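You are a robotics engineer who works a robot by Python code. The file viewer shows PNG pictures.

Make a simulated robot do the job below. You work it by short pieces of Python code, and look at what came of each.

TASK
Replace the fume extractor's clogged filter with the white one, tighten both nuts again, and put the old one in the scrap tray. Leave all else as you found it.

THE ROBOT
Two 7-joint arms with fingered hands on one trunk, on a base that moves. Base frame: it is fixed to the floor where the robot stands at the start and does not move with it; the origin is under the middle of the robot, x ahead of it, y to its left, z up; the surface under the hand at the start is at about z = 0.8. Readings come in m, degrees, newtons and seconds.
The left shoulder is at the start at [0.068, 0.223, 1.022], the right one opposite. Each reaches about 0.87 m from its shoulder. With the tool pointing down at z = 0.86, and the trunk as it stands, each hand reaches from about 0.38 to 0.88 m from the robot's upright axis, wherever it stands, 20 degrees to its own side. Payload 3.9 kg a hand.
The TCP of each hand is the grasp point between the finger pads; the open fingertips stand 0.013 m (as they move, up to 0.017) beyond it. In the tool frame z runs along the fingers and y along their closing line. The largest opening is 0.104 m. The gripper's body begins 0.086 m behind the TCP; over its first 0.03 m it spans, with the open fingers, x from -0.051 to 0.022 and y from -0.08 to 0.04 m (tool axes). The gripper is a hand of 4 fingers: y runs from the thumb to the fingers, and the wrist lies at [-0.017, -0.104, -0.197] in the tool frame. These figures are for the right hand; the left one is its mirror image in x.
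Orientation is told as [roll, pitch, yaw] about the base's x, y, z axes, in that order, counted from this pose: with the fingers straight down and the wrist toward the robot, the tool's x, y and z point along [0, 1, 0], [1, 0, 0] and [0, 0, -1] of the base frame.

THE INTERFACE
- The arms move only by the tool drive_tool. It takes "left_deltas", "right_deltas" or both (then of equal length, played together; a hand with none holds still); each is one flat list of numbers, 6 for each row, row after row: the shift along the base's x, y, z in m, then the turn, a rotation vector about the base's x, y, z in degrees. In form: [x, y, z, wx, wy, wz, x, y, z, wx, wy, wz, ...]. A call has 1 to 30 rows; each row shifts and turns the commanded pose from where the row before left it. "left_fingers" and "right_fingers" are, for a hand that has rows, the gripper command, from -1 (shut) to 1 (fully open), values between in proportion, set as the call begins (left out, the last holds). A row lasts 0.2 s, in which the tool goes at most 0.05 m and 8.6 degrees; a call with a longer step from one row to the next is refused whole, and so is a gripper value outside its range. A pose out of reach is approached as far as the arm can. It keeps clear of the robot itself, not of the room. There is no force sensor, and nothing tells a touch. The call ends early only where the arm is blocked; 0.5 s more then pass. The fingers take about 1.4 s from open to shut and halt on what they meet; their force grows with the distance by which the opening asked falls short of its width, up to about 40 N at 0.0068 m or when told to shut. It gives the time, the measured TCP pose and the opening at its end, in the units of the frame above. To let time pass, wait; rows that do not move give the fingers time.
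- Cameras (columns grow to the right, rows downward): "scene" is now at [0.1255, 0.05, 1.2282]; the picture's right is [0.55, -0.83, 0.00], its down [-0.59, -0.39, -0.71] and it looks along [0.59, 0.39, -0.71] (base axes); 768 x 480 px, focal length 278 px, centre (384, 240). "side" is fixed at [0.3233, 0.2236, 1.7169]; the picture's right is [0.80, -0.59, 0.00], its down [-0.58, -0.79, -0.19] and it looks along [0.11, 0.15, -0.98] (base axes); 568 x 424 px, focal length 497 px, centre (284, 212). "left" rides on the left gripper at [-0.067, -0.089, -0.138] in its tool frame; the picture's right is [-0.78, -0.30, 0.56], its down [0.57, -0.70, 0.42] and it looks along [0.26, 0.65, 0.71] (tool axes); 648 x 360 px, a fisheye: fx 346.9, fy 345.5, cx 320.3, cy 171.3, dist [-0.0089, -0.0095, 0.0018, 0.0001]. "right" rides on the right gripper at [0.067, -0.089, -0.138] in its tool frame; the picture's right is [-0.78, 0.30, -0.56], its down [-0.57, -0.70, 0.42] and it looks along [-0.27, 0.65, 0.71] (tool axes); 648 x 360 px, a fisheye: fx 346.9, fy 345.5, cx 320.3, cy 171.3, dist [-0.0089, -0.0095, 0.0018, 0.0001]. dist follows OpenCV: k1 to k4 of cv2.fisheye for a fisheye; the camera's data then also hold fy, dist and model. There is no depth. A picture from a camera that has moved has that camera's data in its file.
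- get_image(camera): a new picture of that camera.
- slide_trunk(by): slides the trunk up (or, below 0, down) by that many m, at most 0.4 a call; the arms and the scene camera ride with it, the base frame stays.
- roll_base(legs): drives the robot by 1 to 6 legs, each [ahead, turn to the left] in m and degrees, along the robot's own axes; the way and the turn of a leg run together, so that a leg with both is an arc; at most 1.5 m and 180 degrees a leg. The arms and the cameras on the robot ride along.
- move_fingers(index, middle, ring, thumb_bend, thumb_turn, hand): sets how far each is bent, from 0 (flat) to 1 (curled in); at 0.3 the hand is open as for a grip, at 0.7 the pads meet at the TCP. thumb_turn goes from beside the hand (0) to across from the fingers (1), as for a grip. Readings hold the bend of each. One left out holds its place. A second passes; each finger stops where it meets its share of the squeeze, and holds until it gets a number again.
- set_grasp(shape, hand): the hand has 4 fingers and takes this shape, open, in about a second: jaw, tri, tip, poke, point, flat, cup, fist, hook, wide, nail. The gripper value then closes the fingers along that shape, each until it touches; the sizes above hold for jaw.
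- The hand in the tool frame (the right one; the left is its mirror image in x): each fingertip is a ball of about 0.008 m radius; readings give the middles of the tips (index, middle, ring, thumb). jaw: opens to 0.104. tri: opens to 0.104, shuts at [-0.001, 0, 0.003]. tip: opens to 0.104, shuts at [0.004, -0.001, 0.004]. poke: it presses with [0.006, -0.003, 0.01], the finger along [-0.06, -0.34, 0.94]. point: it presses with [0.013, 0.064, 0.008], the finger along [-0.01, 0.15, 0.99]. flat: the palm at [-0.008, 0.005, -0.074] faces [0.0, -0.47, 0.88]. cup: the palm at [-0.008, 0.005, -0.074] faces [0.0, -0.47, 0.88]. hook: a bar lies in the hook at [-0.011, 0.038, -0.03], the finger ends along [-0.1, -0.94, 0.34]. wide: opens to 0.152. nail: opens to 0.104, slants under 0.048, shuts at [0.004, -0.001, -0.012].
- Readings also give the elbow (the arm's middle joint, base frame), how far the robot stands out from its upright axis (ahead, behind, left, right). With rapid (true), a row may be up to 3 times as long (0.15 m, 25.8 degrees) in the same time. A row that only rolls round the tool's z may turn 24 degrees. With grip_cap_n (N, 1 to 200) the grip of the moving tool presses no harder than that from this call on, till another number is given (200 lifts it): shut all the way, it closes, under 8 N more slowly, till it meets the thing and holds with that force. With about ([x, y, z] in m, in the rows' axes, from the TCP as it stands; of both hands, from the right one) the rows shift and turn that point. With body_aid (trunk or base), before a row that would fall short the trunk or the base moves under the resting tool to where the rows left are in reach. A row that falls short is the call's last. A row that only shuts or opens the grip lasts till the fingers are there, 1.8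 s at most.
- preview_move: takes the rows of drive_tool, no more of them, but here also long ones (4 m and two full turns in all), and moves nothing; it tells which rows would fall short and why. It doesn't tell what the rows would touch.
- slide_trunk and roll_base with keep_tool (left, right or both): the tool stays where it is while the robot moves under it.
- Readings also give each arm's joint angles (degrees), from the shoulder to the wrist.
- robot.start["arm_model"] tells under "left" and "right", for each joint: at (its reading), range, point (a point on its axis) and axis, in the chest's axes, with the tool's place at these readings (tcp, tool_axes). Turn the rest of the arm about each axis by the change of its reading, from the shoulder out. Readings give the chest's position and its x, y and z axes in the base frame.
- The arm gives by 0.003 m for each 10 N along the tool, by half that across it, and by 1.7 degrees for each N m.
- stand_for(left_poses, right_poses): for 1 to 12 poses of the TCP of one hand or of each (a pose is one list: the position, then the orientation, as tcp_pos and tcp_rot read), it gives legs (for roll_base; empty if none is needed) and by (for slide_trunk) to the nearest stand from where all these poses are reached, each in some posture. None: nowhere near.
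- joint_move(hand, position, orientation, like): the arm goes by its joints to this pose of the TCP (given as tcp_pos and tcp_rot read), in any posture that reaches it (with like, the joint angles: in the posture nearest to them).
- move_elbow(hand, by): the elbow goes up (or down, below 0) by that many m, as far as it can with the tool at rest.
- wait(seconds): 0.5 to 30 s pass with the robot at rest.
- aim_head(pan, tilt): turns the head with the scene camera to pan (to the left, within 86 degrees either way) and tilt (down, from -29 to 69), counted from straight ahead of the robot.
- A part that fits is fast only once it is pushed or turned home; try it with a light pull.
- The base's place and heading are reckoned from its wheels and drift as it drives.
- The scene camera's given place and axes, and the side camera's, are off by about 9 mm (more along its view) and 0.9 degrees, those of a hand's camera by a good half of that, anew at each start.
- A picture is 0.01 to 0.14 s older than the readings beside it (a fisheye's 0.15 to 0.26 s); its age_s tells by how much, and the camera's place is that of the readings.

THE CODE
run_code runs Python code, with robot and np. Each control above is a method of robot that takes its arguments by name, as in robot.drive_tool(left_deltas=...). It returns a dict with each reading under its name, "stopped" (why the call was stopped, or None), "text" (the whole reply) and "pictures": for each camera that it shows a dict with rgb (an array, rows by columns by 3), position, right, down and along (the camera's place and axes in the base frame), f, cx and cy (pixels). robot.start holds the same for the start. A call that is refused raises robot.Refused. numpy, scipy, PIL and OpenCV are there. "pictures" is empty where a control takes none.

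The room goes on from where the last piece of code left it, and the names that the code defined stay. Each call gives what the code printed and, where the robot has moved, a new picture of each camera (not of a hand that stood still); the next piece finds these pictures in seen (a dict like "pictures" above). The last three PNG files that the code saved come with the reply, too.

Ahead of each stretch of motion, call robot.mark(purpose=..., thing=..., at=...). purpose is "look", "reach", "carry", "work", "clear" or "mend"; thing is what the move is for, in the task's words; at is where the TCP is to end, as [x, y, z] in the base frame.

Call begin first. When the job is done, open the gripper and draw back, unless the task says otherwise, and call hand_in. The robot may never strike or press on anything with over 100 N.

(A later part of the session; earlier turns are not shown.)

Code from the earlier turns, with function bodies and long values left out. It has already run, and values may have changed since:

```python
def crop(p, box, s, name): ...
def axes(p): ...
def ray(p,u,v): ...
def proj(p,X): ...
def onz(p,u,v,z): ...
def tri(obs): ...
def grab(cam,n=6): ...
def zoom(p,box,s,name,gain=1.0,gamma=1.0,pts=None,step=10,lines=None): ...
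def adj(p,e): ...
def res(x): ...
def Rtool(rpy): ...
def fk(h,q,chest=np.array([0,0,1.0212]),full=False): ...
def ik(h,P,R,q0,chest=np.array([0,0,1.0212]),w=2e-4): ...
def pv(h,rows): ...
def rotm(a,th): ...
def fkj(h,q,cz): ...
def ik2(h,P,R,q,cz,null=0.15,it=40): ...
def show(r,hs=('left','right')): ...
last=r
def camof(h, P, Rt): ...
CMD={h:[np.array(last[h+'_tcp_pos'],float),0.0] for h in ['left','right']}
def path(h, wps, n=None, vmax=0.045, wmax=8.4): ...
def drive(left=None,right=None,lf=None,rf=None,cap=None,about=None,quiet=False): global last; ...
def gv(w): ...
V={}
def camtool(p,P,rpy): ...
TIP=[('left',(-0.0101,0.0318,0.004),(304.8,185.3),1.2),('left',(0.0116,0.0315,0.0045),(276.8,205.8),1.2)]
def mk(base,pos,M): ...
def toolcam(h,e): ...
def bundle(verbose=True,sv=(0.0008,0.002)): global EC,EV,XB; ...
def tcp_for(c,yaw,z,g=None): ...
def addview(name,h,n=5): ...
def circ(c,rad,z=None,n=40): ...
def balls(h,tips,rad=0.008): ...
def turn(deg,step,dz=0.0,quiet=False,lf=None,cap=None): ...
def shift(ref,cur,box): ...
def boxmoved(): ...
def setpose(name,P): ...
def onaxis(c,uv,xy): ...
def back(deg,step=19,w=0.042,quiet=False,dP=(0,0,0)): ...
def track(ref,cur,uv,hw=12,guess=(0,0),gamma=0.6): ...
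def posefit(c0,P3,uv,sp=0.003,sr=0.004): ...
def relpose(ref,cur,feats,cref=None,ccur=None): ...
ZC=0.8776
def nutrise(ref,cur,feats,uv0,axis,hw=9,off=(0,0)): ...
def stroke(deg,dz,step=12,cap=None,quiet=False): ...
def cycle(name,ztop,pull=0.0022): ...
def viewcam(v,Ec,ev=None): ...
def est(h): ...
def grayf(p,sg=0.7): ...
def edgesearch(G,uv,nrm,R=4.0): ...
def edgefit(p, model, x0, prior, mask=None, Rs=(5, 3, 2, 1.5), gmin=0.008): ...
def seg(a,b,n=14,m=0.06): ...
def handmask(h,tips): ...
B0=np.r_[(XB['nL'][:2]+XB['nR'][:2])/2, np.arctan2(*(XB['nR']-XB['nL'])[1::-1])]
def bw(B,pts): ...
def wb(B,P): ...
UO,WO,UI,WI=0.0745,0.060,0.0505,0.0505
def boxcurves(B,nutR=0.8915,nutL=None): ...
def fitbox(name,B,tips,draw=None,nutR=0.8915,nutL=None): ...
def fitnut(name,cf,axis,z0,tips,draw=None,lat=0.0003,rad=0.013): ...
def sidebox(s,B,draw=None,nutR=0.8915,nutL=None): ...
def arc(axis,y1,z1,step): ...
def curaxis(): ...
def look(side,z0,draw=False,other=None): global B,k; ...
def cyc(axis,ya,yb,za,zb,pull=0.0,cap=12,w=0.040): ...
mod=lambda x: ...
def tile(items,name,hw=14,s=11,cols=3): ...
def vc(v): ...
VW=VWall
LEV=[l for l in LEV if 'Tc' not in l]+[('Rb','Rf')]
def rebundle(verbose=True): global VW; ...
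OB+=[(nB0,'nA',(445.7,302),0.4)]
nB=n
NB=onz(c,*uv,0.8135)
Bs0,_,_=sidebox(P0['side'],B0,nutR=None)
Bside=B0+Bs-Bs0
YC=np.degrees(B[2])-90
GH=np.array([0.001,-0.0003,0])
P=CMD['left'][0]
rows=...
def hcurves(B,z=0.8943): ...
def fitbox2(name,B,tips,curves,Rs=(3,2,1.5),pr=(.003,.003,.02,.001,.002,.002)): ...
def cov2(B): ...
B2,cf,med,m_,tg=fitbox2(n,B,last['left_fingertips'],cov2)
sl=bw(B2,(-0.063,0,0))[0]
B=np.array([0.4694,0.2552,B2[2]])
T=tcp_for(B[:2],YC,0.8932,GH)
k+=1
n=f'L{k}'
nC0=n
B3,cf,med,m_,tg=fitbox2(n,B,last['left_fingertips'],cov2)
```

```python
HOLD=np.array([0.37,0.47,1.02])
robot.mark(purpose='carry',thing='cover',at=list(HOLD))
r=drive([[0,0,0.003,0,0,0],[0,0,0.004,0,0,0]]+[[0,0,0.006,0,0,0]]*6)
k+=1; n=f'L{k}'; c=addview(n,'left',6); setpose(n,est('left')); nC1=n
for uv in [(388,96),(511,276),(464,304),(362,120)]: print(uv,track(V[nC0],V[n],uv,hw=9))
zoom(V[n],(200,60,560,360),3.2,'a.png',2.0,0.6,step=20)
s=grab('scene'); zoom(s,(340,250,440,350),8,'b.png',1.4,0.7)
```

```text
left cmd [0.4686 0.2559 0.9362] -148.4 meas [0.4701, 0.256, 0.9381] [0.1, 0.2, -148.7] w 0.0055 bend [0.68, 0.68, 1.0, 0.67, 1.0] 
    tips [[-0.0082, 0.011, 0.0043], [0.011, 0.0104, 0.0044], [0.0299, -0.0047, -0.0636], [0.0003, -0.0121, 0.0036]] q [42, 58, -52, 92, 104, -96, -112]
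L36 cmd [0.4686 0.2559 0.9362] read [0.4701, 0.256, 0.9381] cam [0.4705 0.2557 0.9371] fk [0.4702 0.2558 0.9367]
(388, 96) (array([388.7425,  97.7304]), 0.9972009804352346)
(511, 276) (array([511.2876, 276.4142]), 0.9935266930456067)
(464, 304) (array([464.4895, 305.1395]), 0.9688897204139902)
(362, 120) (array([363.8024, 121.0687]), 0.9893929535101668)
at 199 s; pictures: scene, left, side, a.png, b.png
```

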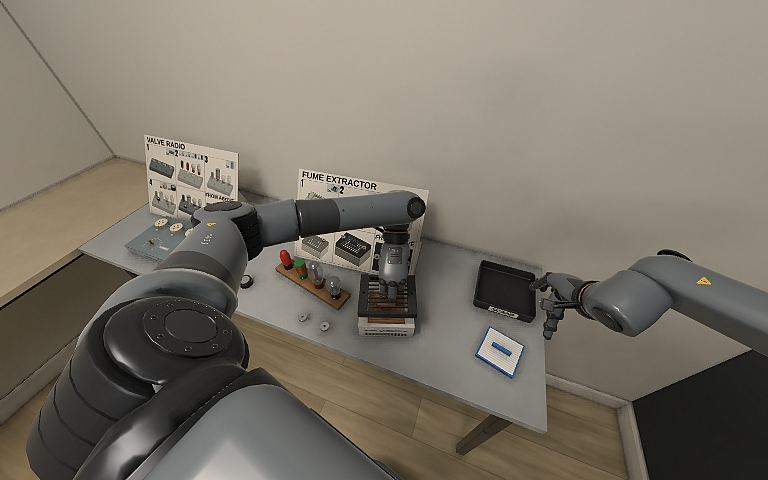

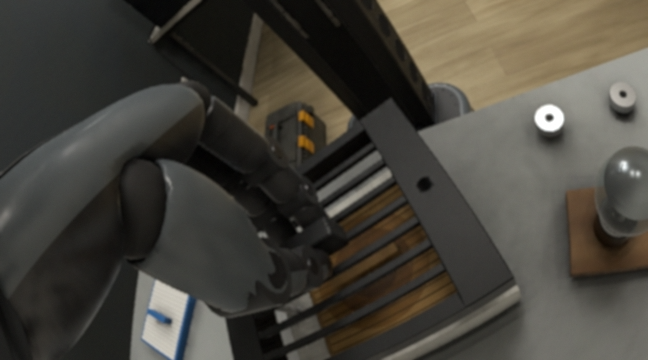

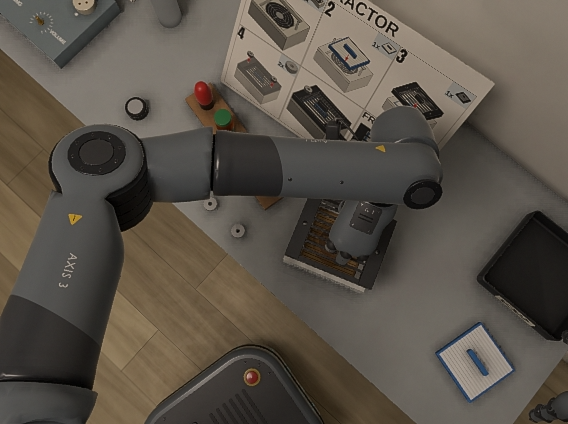

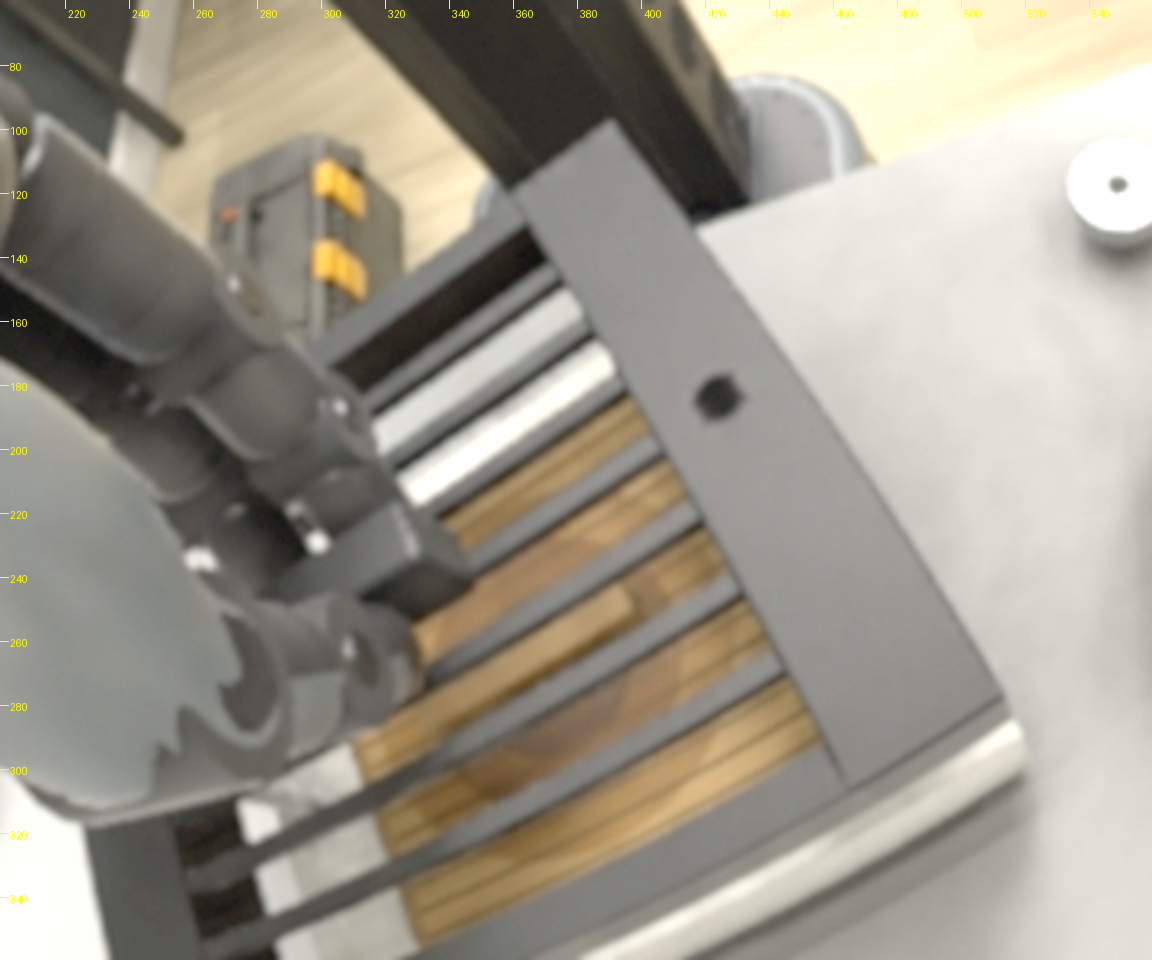

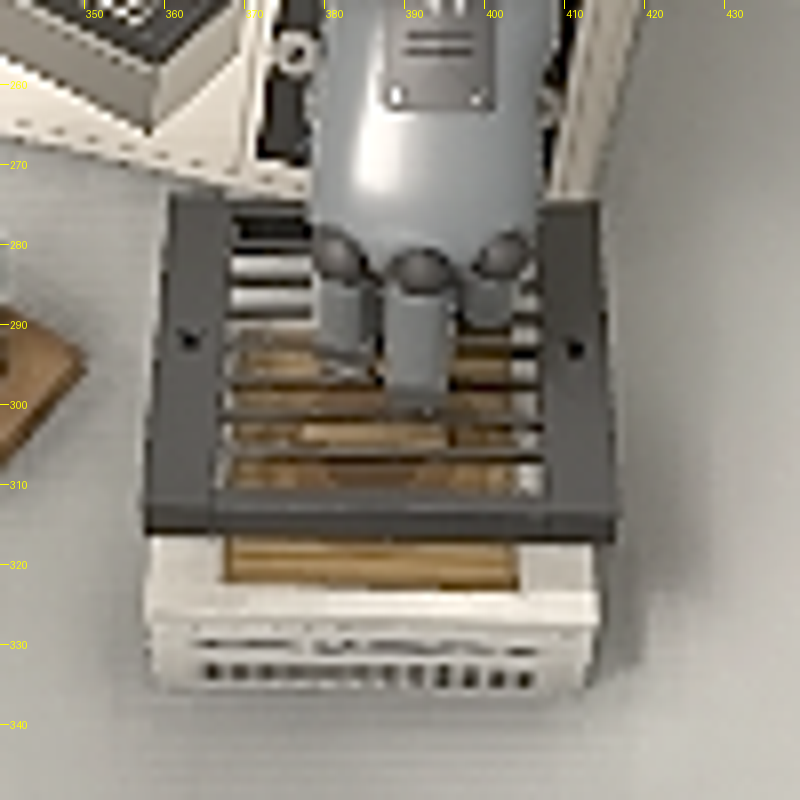

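```python
P=CMD['left'][0]; ABOVE=P.copy()
rows=path('left',[((P[0]-0.008,P[1]+0.01,0.975),YC,0.02),((0.44,0.31,1.015),YC,0.035),(HOLD,YC,0.035)])
r=drive(rows)
s=grab('side',8); V['S2']=s; sc=grab('scene',8); V['C2']=sc
zoom(s,(275,185,400,300),8,'a.png',1.3,0.8); zoom(sc,(345,270,425,345),12,'b.png',1.1,0.9)
```

```text
left cmd [0.37 0.47 1.02] -148.4 meas [0.3722, 0.4719, 1.0211] [0.2, 0.2, -148.8] w 0.0054 bend [0.68, 0.68, 1.0, 0.67, 1.0] 
    tips [[-0.0082, 0.011, 0.0043], [0.0102, 0.0108, 0.0032], [0.03, -0.0036, -0.0641], [-0.001, -0.0113, 0.003]] q [26, 93, -41, 99, 118, -100, -136]
at 201 s; pictures: scene, left, side, a.png, b.png
```

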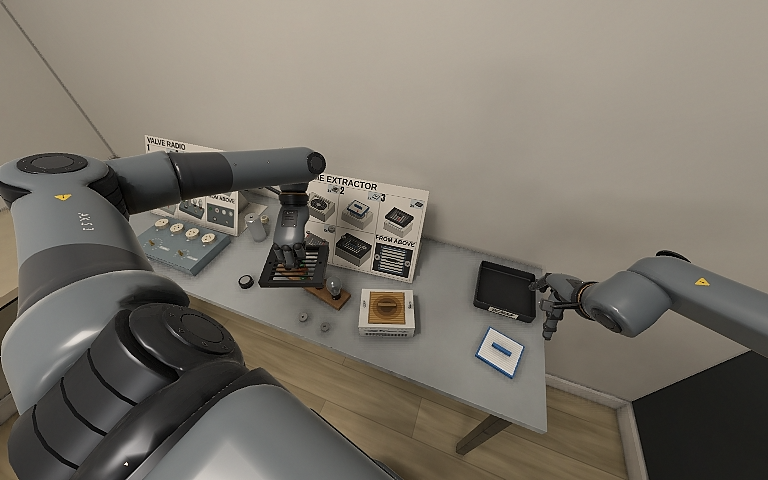

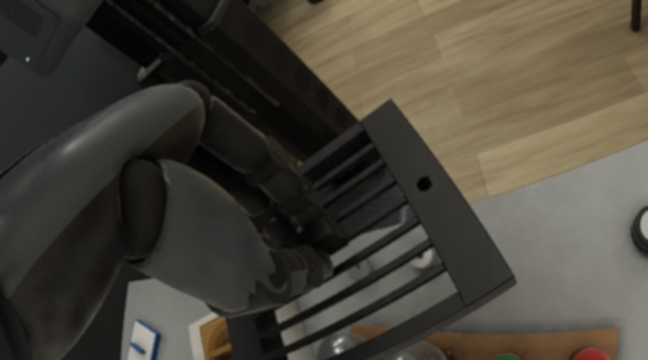

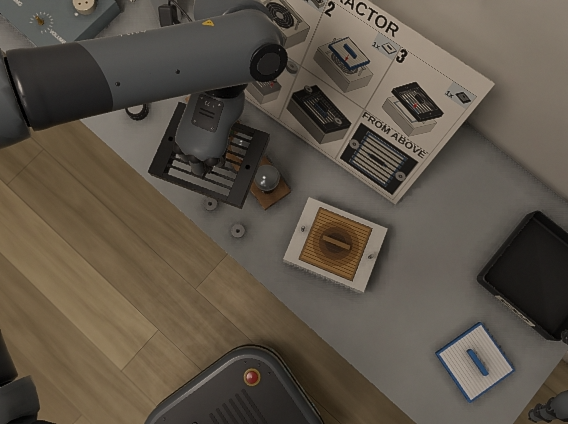

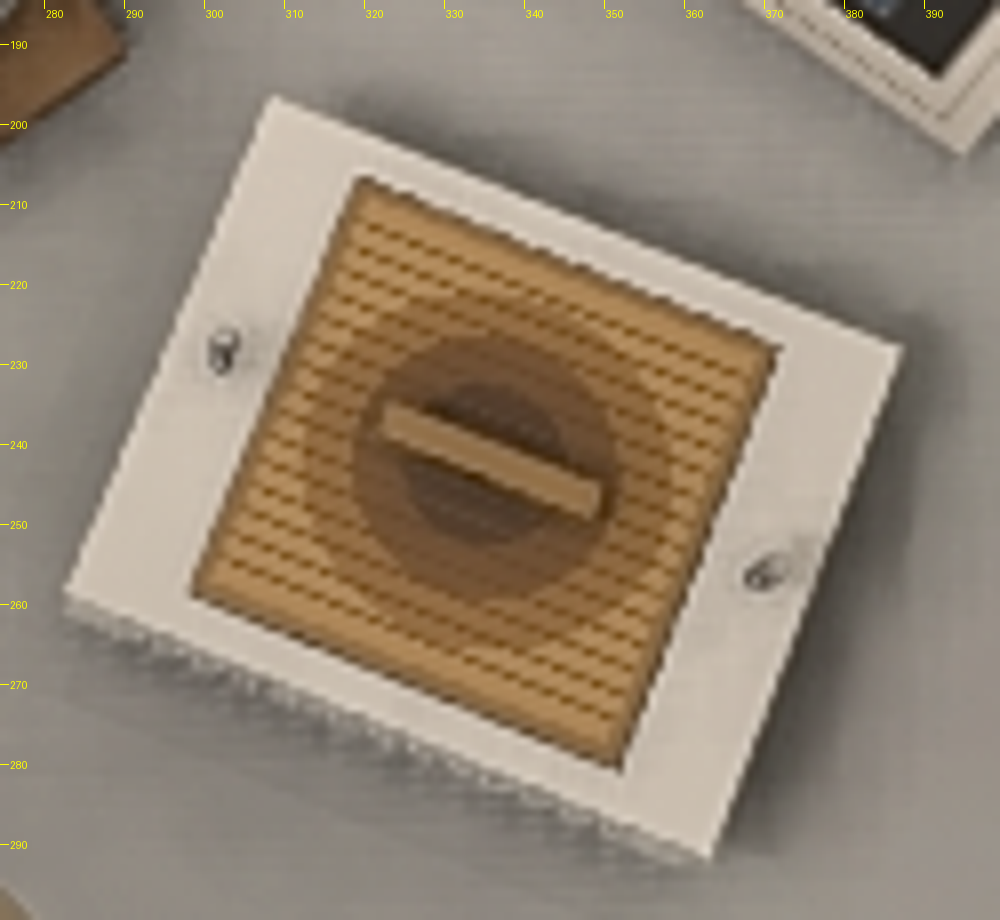

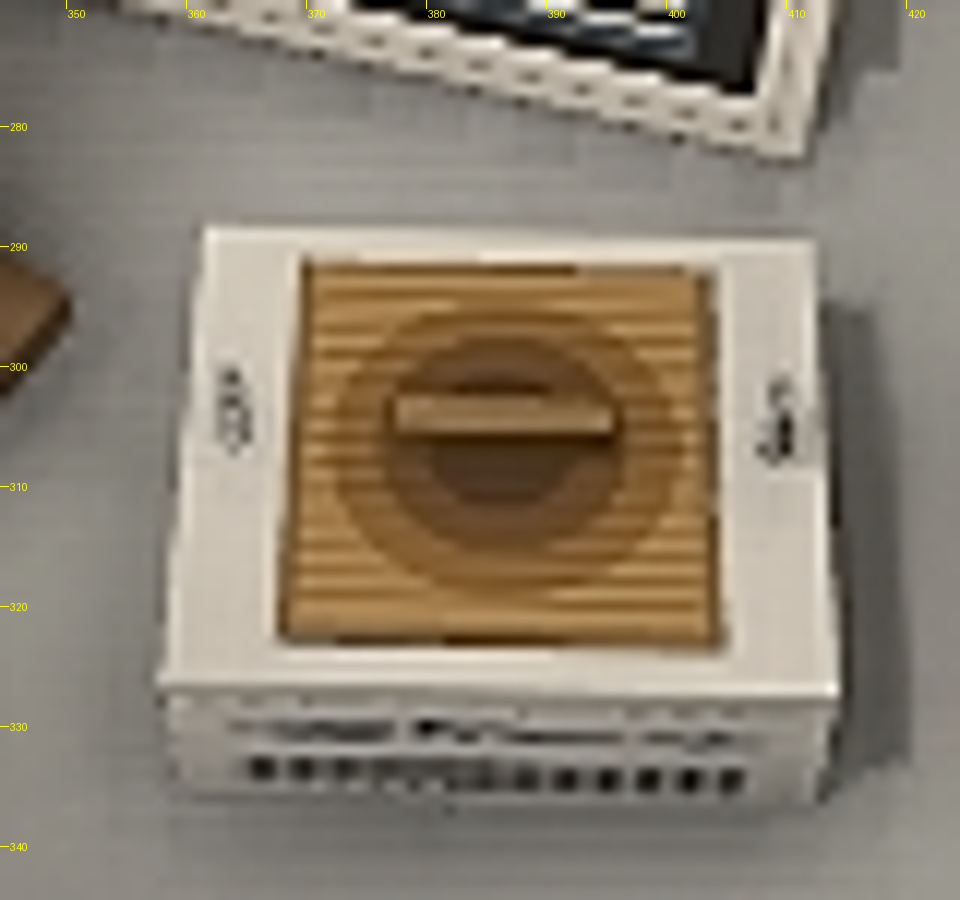

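```python
ZB=0.8576
def sq(B,h,z,n=12,hw=None):
    hw=h if hw is None else hw
    return [bw(B,seg(a+(z,),b+(z,),n)) for a,b in [((-h,hw),(h,hw)),((-h,-hw),(h,-hw)),((-h,-hw),(-h,hw)),((h,-hw),(h,hw))]]
sd=viewcam('S0',EC)
def sidebody(s,B):
    mod=lambda x:[proj(sd,l) for l in sq(x,UO,ZB,16,WO)]
    x,med,n_,tg=edgefit(s,mod,B,np.array([.01,.01,.1]),None,Rs=(2,1.5,1)); return x,med
Bb,med=sidebody(V['S2'],B); print('body by side cam',Bb,np.degrees(Bb[2]),med,'start offset',Bs0-B0)
mod=lambda x:[proj(sd,l) for l in sq(x[:3],x[3],ZB+0.001)]
Fo,med,_,_=edgefit(V['S2'],mod,np.r_[Bb,0.049],np.array([.01,.01,.1,.01]),None,Rs=(2,1.5,1)); print('old filter',Fo,np.degrees(Fo[2]),med)
Fw=np.r_[np.mean([XB[n][:2] for n in ['wFL','wFR','wBL','wBR']],0),np.arctan2(*(XB['wFR']+XB['wBR']-XB['wFL']-XB['wBL'])[1::-1])]; print('white',Fw,np.degrees(Fw[2]))
c0=viewcam('C0',EC); print('tray',[onz(c0,*u,0.832) for u in [(508,225),(594,243.5),(584,198.5),(512,185)]])
YF=np.degrees(B[2])+90; GR=np.array([-0.001,-0.0003,0])
CMD['right'][0]=est('right'); print(CMD['right'])
T=tcp_for(B[:2],YF,0.905,GR)
test=path('right',[((0.50,0.17,0.97),29,1),(T,YF,1),(T-[0,0,0.035],YF,1),(T+[0,0,0.03],YF,1),((0.741,-0.005,0.92),13,1),((0.741,-0.005,0.83),13,1),((0.741,-0.005,0.89),13,1),((0.549,-0.055,0.87),-3,1),((0.549,-0.055,0.825),-3,1),((0.549,-0.055,0.92),-3,1),(T+[0,0,0.03],YF,1),(T-[0,0,0.035],YF,1)],wmax=100)
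print(pv('right',test)['text'])
```

```text
body by side cam [ 0.4681  0.255  -1.0183] -58.34525016781325 0.21057760762005379 start offset [-0.0006 -0.0003 -0.0001]
old filter [ 0.468   0.255  -1.0218  0.0506] -58.544896171709325 0.05445350173444263
white [ 0.549  -0.055  -1.6173] -92.6669718084441
tray [array([0.6472, 0.0568, 0.832 ]), array([ 0.6891, -0.1086,  0.832 ]), array([ 0.8492, -0.0731,  0.832 ]), array([0.8084, 0.0912, 0.832 ])]
[array([ 0.5796, -0.0794,  1.0014]), np.float64(20.0)]
right hand would fall short: row 6, 7 (row 6: joint 7 at its end (1 is at the shoulder); short by 0.057 m and 0.0 degrees; another posture of the arm reaches the last pose; with body_aid the robot looks for a place from which the rows are in reach)
right fingertips at the last pose, as now bent (base frame): [[0.514, 0.297, 0.866], [0.527, 0.278, 0.865], [0.539, 0.258, 0.869], [0.419, 0.224, 0.868]]
at 201 s; pictures: scene, side
```

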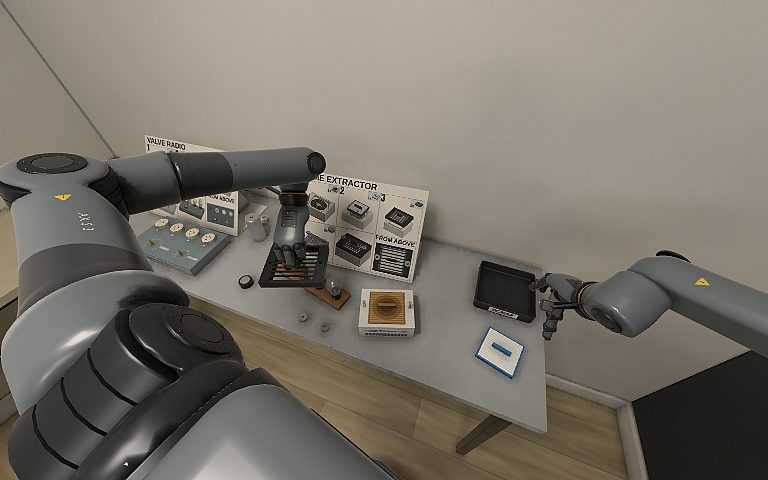

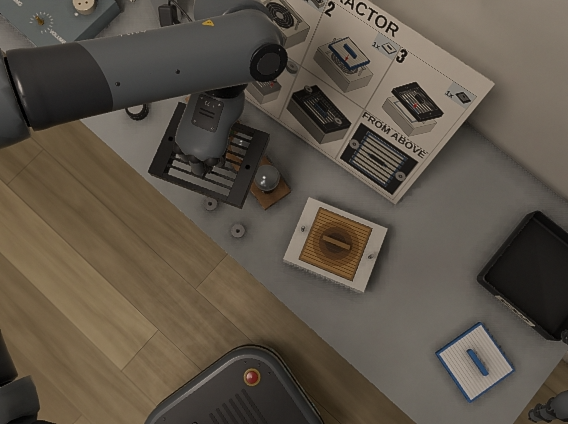

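```python
TR=np.array([0.748,-0.008])
for yt,dx in [(0,0),(-10,0),(-20,0),(-10,-0.012),(-30,0)]:
    test=path('right',[((0.50,0.17,0.97),29,1),(T,YF,1),(T-[0,0,0.035],YF,1),(T+[0,0,0.03],YF,1),((TR[0]+dx,TR[1],0.92),yt,1),((TR[0]+dx,TR[1],0.825),yt,1),((TR[0]+dx,TR[1],0.89),yt,1),((0.549,-0.055,0.87),-3,1),((0.549,-0.055,0.82),-3,1),((0.549,-0.055,0.92),-3,1),(T+[0,0,0.03],YF,1),(T-[0,0,0.035],YF,1)],wmax=100)
    print(yt,dx,pv('right',test)['text'].split('\n')[0][:160])
```

```text
0 0 right hand would fall short: row 6, 7 (row 6: joint 4 at its end (1 is at the shoulder); short by 0.076 m and 0.0 degrees; another posture of the arm reaches th
-10 0 right hand would fall short: row 6, 7 (row 6: the arm is stretched; short by 0.088 m and 0.0 degrees; another posture of the arm reaches the last pose; with bod
-20 0 right hand would fall short: row 5, 6, 7 (row 5: joint 4 at its end (1 is at the shoulder); short by 0.012 m and 2.0 degrees; another posture of the arm reaches
-10 -0.012 right hand would fall short: row 6, 7 (row 6: the arm is stretched; short by 0.058 m and 0.0 degrees; another posture of the arm reaches the last pose; with bod
-30 0 right hand would fall short: row 5, 6, 7 (row 5: the arm is stretched; short by 0.031 m and 5.0 degrees; another posture of the arm reaches the last pose; with
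at 201 s; pictures: scene, side
```

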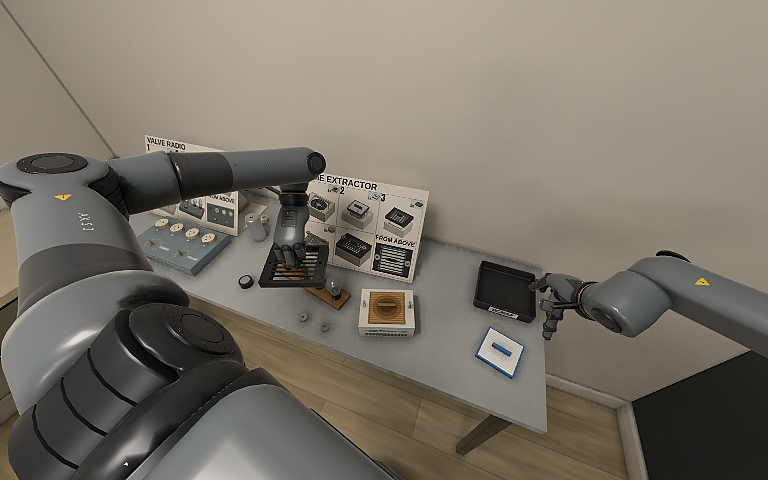

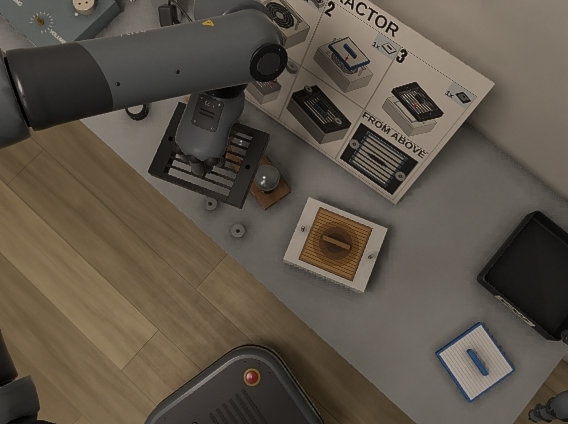

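```python
qr=np.array(last['right_joint angles']); ql=np.array(last['left_joint angles'])
for d in [0.06,0.09,0.12,0.15]:
    cz=1.321-d
    for yt in (13,0):
        q=qr.copy()
        for a in np.linspace(0,1,6): q,e,_=ik2('right',np.array([0.58,-0.08,1.0])*(1-a)+a*np.array([0.742,-0.009,0.825]),Rtool([0,0,20*(1-a)+yt*a]),q,cz)
        print(d,'right',yt,q.round(),round(e,4))
    q,e,_=ik2('left',HOLD,Rtool([0,0,YC]),ql,cz,null=0); q2,e2,_=ik2('left',HOLD,Rtool([0,0,YC]),ql,cz); print(d,'left',q.round(),round(e,4),q2.round())
```

```text
0.06 right 13 [  70.    2.  -85.    3.  -83.   29. -172.] 0.0329
0.06 right 0 [  72.   -1.  -72.    2. -112.   32. -156.] 0.0206
0.06 left [  28.   99.  -37.  101.  124. -105. -134.] 0.0 [  32.  100.  -42.  102.  125. -104. -135.]
0.09 right 13 [  73.   13.  -87.   22.  -94.   33. -164.] 0.0
0.09 right 0 [  76.   11.  -90.   22. -105.   38. -140.] 0.0
0.09 left [  29.  101.  -35.  102.  127. -107. -133.] 0.0 [  33.  102.  -40.  102.  127. -107. -134.]
0.12 right 13 [  76.   18.  -89.   31.  -96.   35. -158.] 0.0
0.12 right 0 [  79.   16.  -92.   30. -105.   40. -136.] 0.0
0.12 left [  31.  103.  -34.  101.  130. -111. -132.] 0.0 [  35.  104.  -38.  102.  130. -110. -133.]
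0.15 right 13 [  79.   22.  -89.   36.  -97.   38. -155.] 0.0
0.15 right 0 [  82.   19.  -92.   36. -105.   43. -134.] 0.0
0.15 left [  33.  104.  -31.  101.  132. -114. -131.] 0.0 [  37.  105.  -36.  101.  132. -113. -131.]
at 201 s; pictures: none, as the robot has not moved
```

```python
T=tcp_for(B[:2],YF,0.90,GR)
robot.mark(purpose='reach',thing='clogged filter',at=[T[0],T[1],0.873])
last=robot.slide_trunk(by=-0.11,keep_tool='both'); show(last)
last=robot.set_grasp(shape='tri',hand='right')
CMD['right'][0]=est('right'); CMD['right'][1]=20.0
rows=path('right',[((0.505,0.16,0.965),29),(T+[0,0,0.03],YF,0.035),(T,YF,0.015)])
print(pv('right',rows)['text'].split('\n')[0])
r=drive(right=rows,rf=gv(0.034),cap=200 if False else None)
c=addview('R2','right',6); setpose('R2',est('right')); c=viewcam('R2',EC)
zoom(V['R2'],(120,80,480,360),3.2,'a.png',1.3,0.7,lines=[proj(c,l) for l in sq(B,UO,ZB,16,WO)+sq(B,0.0505,ZB)]+balls('right',last['right_fingertips']),step=20)
```

```text
t 203.5 stopped None base [0.0009, -0.0025, 0.2] chest [0.0012, 0.0004, 1.2151]
left [0.373, 0.4713, 1.0209] [0.0, 0.2, -148.7] w 0.0057 bend [0.68, 0.68, 1.0, 0.67, 1.0] 
   tips [[-0.0082, 0.011, 0.0043], [0.0102, 0.0108, 0.0032], [0.03, -0.0036, -0.0641], [0.0, -0.0125, 0.0023]] 
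   q [30.9, 102.1, -34.6, 101.4, 128.0, -109.4, -132.8] elb [0.1236, 0.502, 1.282]
right [0.5799, -0.0805, 1.0025] [-0.2, -0.3, 20.1] w 0.1039 bend [0.3, 0.3, 0.3, 0.3, 0.98] 
   tips [[0.0112, 0.0587, 0.0039], [-0.0106, 0.0594, 0.0044], [-0.0344, 0.0596, 0.0008], [0.0002, -0.0607, 0.0011]] 
   q [85.5, 65.7, -83.4, 101.4, -106.7, 50.0, -137.1] elb [0.3043, -0.4098, 1.2795]
every row is in reach
right cmd [0.4691 0.2562 0.9   ] 31.7 meas [0.4675, 0.2577, 0.8989] [0.0, 0.2, 31.5] w 0.0315 bend [0.57, 0.57, 0.95, 0.58, 1.0] 
    tips [[0.0087, 0.0237, 0.0039], [-0.0113, 0.0246, 0.0045], [-0.0298, -0.0075, -0.0541], [0.0002, -0.0263, 0.003]] q [89, 6, -86, 72, -124, 57, -115]
R2 cmd [0.4691 0.2562 0.9   ] read [0.4675, 0.2577, 0.8989] cam [0.469  0.2577 0.8976] fk [0.4683 0.2589 0.8996]
at 207 s; pictures: scene, right, side, a.png
```

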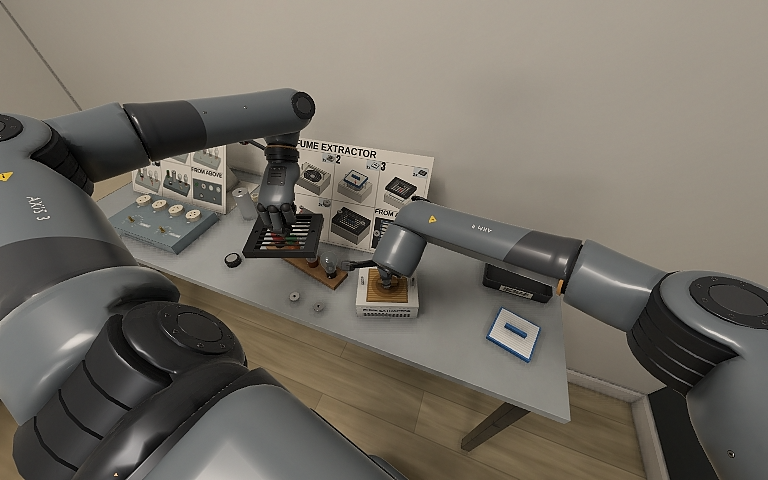

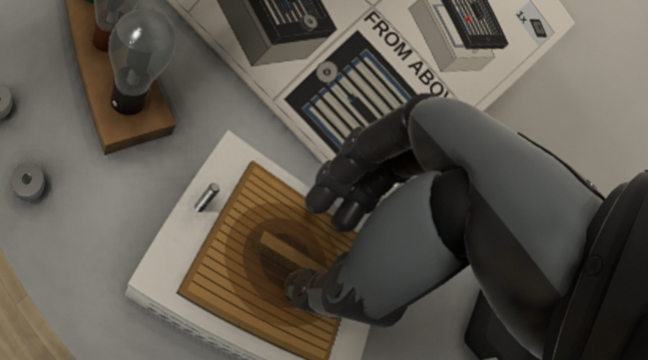

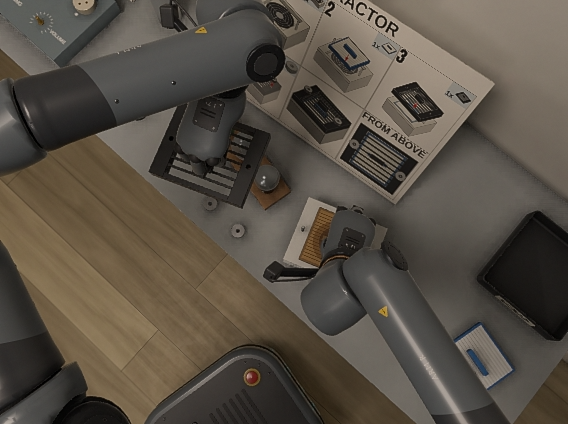

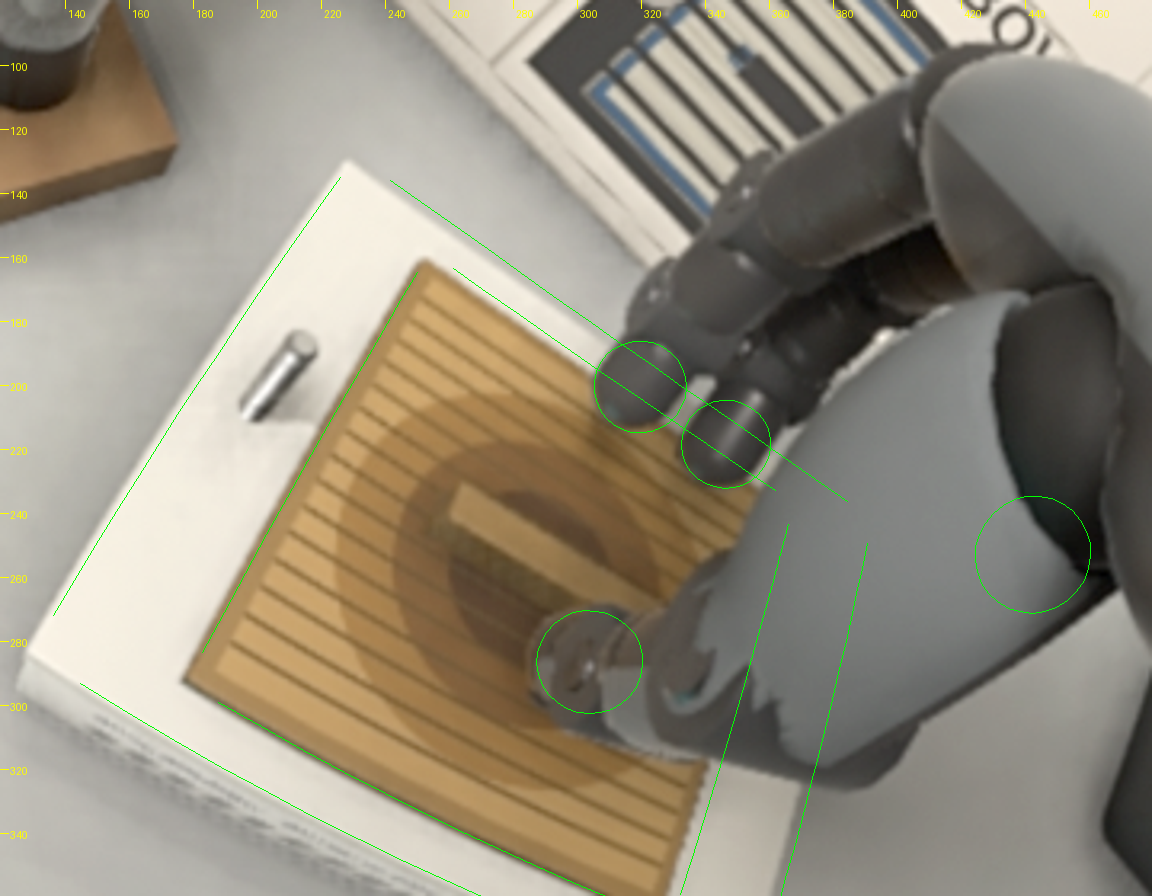

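```python
VW['S2']=('side',V['S2'],None); VW['C2']=('scene',V['C2'],None)
c=viewcam('R2',EC)
pts=[XB['RbT'],XB['RfT'],XB['Rb'],NB,*bw(B,[(-UO,WO,ZB),(-UO,-WO,ZB)]),*bw(B,[(-.0505,.0505,ZB),(-.0505,-.0505,ZB),(-.063,0,0.8886)])]
tile([('R2',proj(c,p)) for p in pts],'a.png')
zoom(V['R2'],(240,175,370,310),7,'b.png',1.8,0.8,lines=balls('right',last['right_fingertips']),step=5)
```

```text
at 207 s; pictures: a.png, b.png
```

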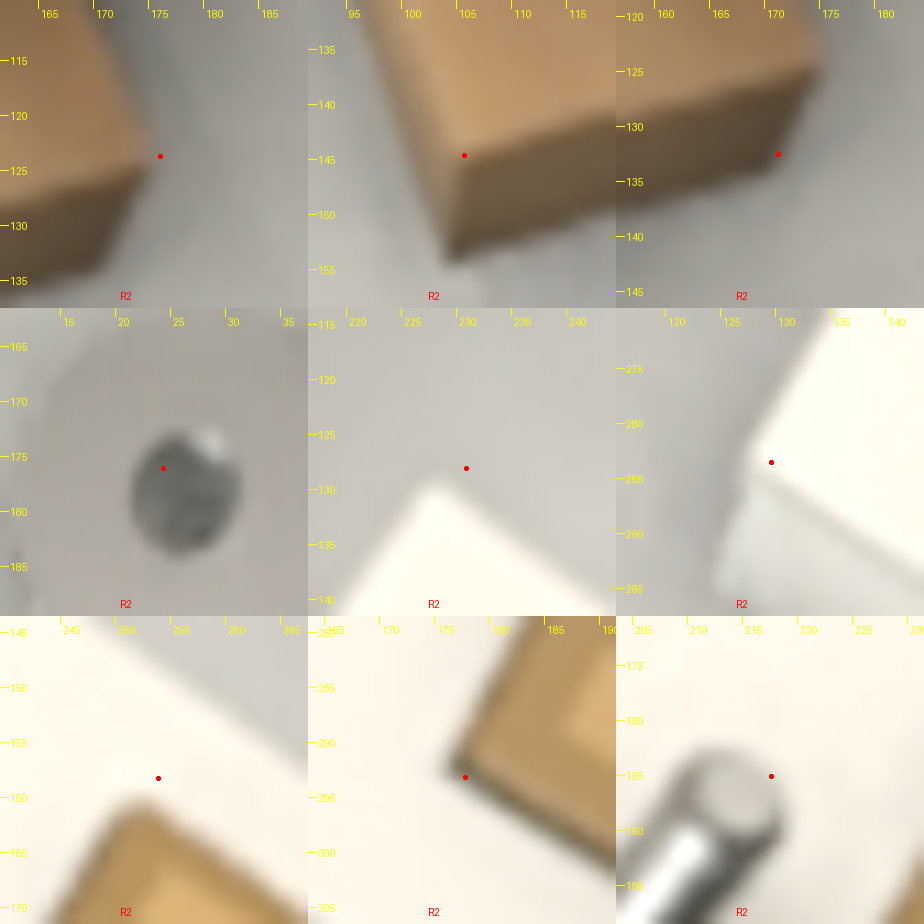

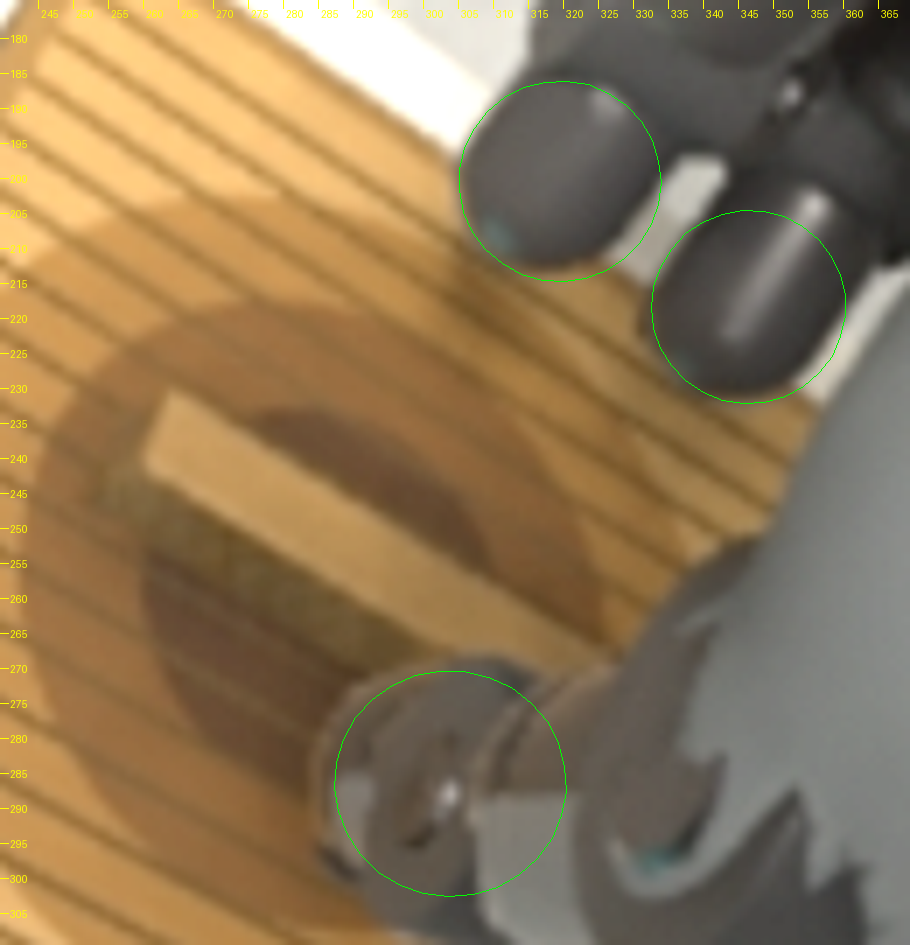

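```python
OB+=[('R2','RbT',(175.2,124.5),0.6),('R2','RfT',(105,145),0.7),('R2','Rb',(171,134.2),0.7),('R2','Rf',(104,154.6),0.7),
('R2','bBL',(228,128.5),0.6),('R2','bFL',(127.3,283.3),0.6),('S2','bBL',(308.5,196.3),0.4),('S2','bFL',(282.3,258.3),0.4),('C2','bBL',(361.5,288.3),0.6),('C2','bFL',(357.5,326.5),0.6),
('R2','nB',(26.3,178.6),0.6),(nB,'nB',(302.5,242),0.5)]
LEV+=[('bBL','bFL'),('bBL','covBLbot'),('nA','nB')]
TIP+=[('right',(0.0087,0.0237,0.0039),(318.8,199.3),1.2),('right',(-0.0113,0.0246,0.0045),(346,217.8),1.2)]
rebundle(False); print(EC['right'],EC['left'],EV['R2']); print({n:XB[n] for n in ['bBL','bFL','nA','nB','Rb','wFL','wBR']})
print(wb(B,[XB['bBL'],XB['bFL']]))
c=viewcam('R2',EC,EV['R2'])
for z in (0.866,0.868,0.870,0.872): print(z,wb(B,[onz(c,263.8,230,z),onz(c,259.7,241.2,z)])[:,:2].ravel())
for z in (0.857,0.858,0.859,0.860): print(z,wb(B,[onz(c,252.7,246.5,z),onz(c,252,159.7,z),onz(c,177.3,291,z)])[:,:2].ravel())
sd=viewcam('S0',EC); print('side handle',wb(B,[onz(sd,*u,0.868) for u in [(323.2,234.5),(321.8,238.8),(350,245),(348.3,249.5)]])[:,:2].ravel())
```

```text
[ 0.0014 -0.0006 -0.0024 -0.0014  0.0019  0.0048] [-0.0028  0.0049  0.012  -0.0047 -0.0017 -0.009 ] [ 0.      0.0001  0.0002  0.0005 -0.0001 -0.0004]
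{'bBL': array([0.48  , 0.3505, 0.8572]), 'bFL': array([0.378 , 0.2877, 0.8572]), 'nA': array([0.3311, 0.4556, 0.812 ]), 'nB': array([0.3437, 0.3825, 0.812 ]), 'Rb': array([0.4671, 0.3867, 0.7984]), 'wFL': array([ 0.5049, -0.0068,  0.8113]), 'wBR': array([ 0.5931, -0.1039,  0.8113])}
[[-0.0755  0.0591  0.8572]
 [-0.0757 -0.0608  0.8572]]
0.866 [-0.0251  0.0054 -0.0244 -0.0023]
0.868 [-0.0256  0.0043 -0.025  -0.0033]
0.87 [-0.0261  0.0032 -0.0255 -0.0043]
0.872 [-0.0267  0.0021 -0.0261 -0.0053]
0.857 [-0.0245 -0.0033 -0.0507  0.0494 -0.051  -0.0497]
0.858 [-0.0247 -0.0038 -0.0508  0.0487 -0.0512 -0.0499]
0.859 [-0.025  -0.0042 -0.0509  0.0479 -0.0513 -0.0501]
0.86 [-0.0252 -0.0047 -0.051   0.0471 -0.0514 -0.0503]
side handle [-0.0259  0.0033 -0.0254 -0.0046  0.0236  0.0039  0.0237 -0.0045]
at 207 s; pictures: none, as the robot has not moved
```

```python
CMD['right'][0]=est('right')+[0,0,0.0003]
FC=bw(B,(-0.001,-0.0005,0))[0]
T=tcp_for(FC,YF,0.8728,GR)
r=drive(right=path('right',[(T+[0,0,0.008],YF,0.01),(T,YF,0.004)]),rf=gv(0.022))
r=drive(right=np.zeros((1,6)),rf=-1,cap=12)
c=addview('R3','right',6); setpose('R3',est('right')); c=viewcam('R3',EC); FOP=est('right')
zoom(V['R3'],(250,175,380,310),7,'a.png',1.8,0.8,lines=balls('right',last['right_fingertips'])+[proj(c,l) for l in sq(np.r_[FC[:2],B[2]],0.025,0.8688,8,0.004)],step=5)
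```

```text
right cmd [0.4682 0.2568 0.8728] 31.7 meas [0.4663, 0.2546, 0.8731] [0.0, 0.1, 31.5] w 0.02 bend [0.61, 0.62, 0.95, 0.62, 1.0] 
    tips [[0.0081, 0.0188, 0.0047], [-0.0107, 0.0194, 0.004], [-0.0298, -0.0075, -0.0541], [-0.0001, -0.0201, 0.003]] q [87, 5, -88, 70, -126, 54, -114]
right cmd [0.4682 0.2568 0.8728] 31.7 meas [0.4663, 0.2558, 0.8741] [0.1, 0.0, 31.5] w 0.0018 bend [0.66, 0.67, 0.95, 0.68, 1.0] 
    tips [[0.0087, 0.0098, 0.0043], [-0.0104, 0.0099, 0.0049], [-0.0298, -0.0075, -0.0541], [0.0003, -0.0117, 0.0034]] q [88, 4, -88, 70, -126, 54, -114]
R3 cmd [0.4682 0.2568 0.8728] read [0.4663, 0.2558, 0.8741] cam [0.4667 0.2558 0.8724] fk [0.4685 0.2566 0.8744]
at 209 s; pictures: scene, right, side, a.png
```

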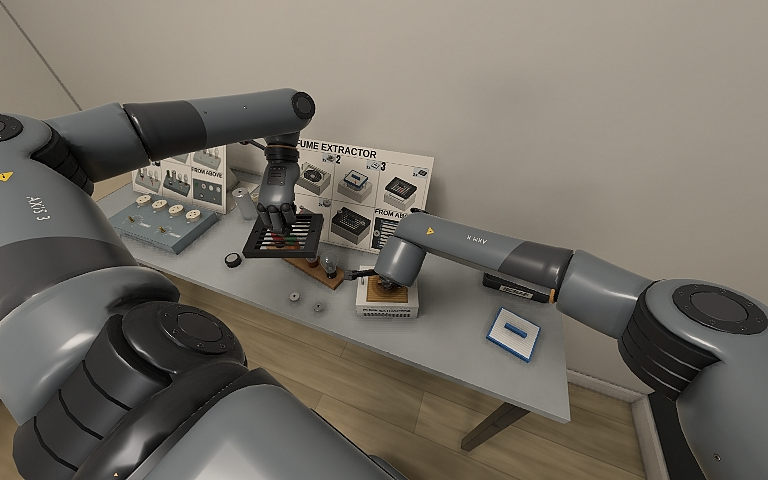

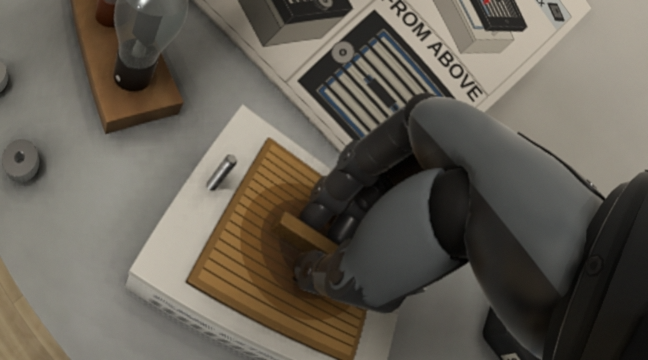

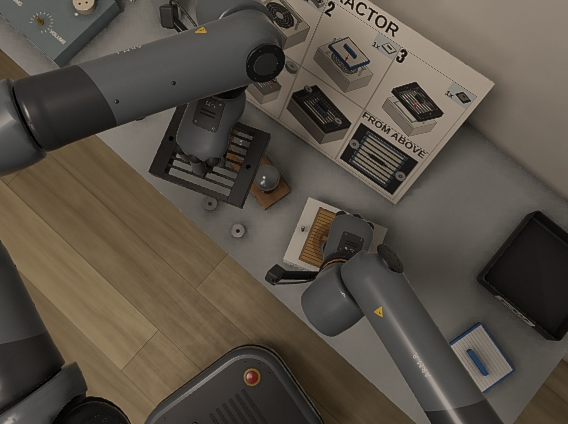

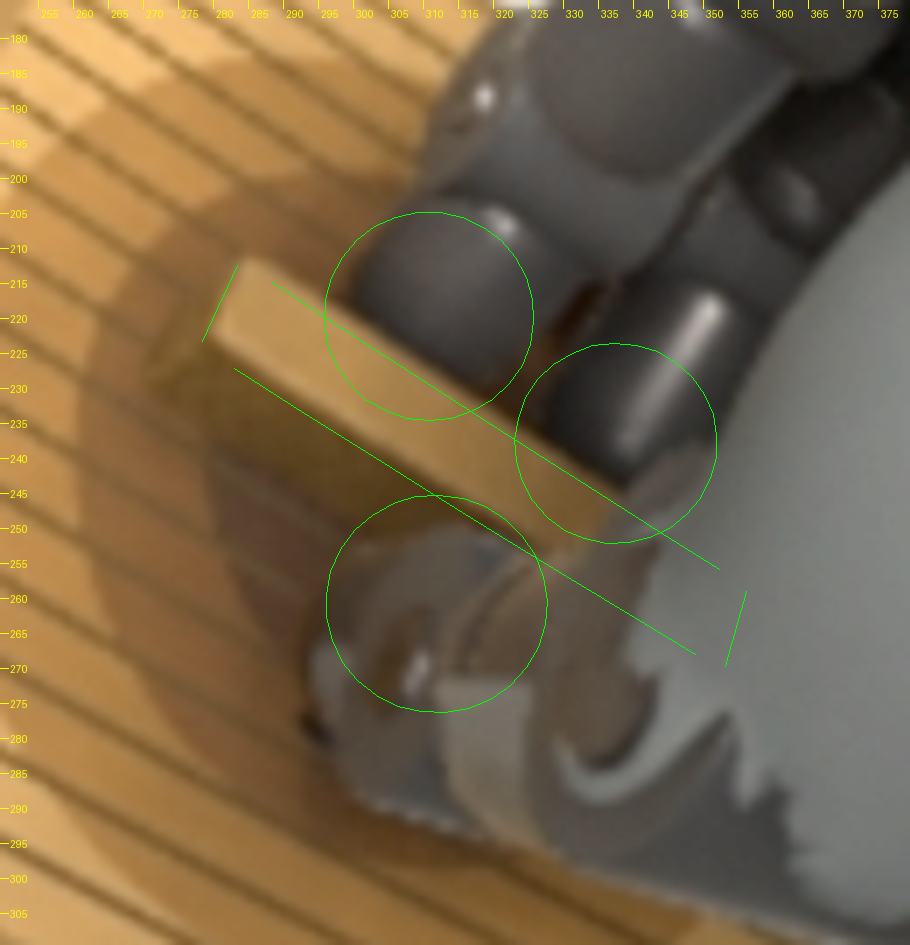

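```python
last=robot.wait(seconds=0.5); show(last,['right'])
c=addview('R3','right',6); setpose('R3',est('right')); c=viewcam('R3',EC); FOP=est('right')
zoom(V['R3'],(250,175,380,310),7,'a.png',1.8,0.8,lines=balls('right',last['right_fingertips'])+[proj(c,l) for l in sq(np.r_[FC[:2],B[2]],0.025,0.8688,8,0.004)],step=5)
```

```text
t 209.8 stopped None base [0.0009, -0.0025, 0.2] chest [0.0016, 0.0008, 1.2151]
right [0.4666, 0.2561, 0.8737] [0.1, 0.0, 31.5] w 0.0019 bend [0.68, 0.69, 0.97, 0.68, 1.0] 
   tips [[0.0067, 0.0086, 0.0052], [-0.0119, 0.0093, 0.0032], [-0.0305, -0.007, -0.0558], [0.0002, -0.0107, 0.0031]] 
   q [87.5, 4.5, -88.0, 70.0, -125.8, 54.4, -113.5] elb [0.3689, -0.1315, 1.1958]
R3 cmd [0.4682 0.2568 0.8728] read [0.4666, 0.2561, 0.8737] cam [0.467  0.256  0.8719] fk [0.4695 0.257  0.8744]
at 210 s; pictures: scene, side, a.png
```

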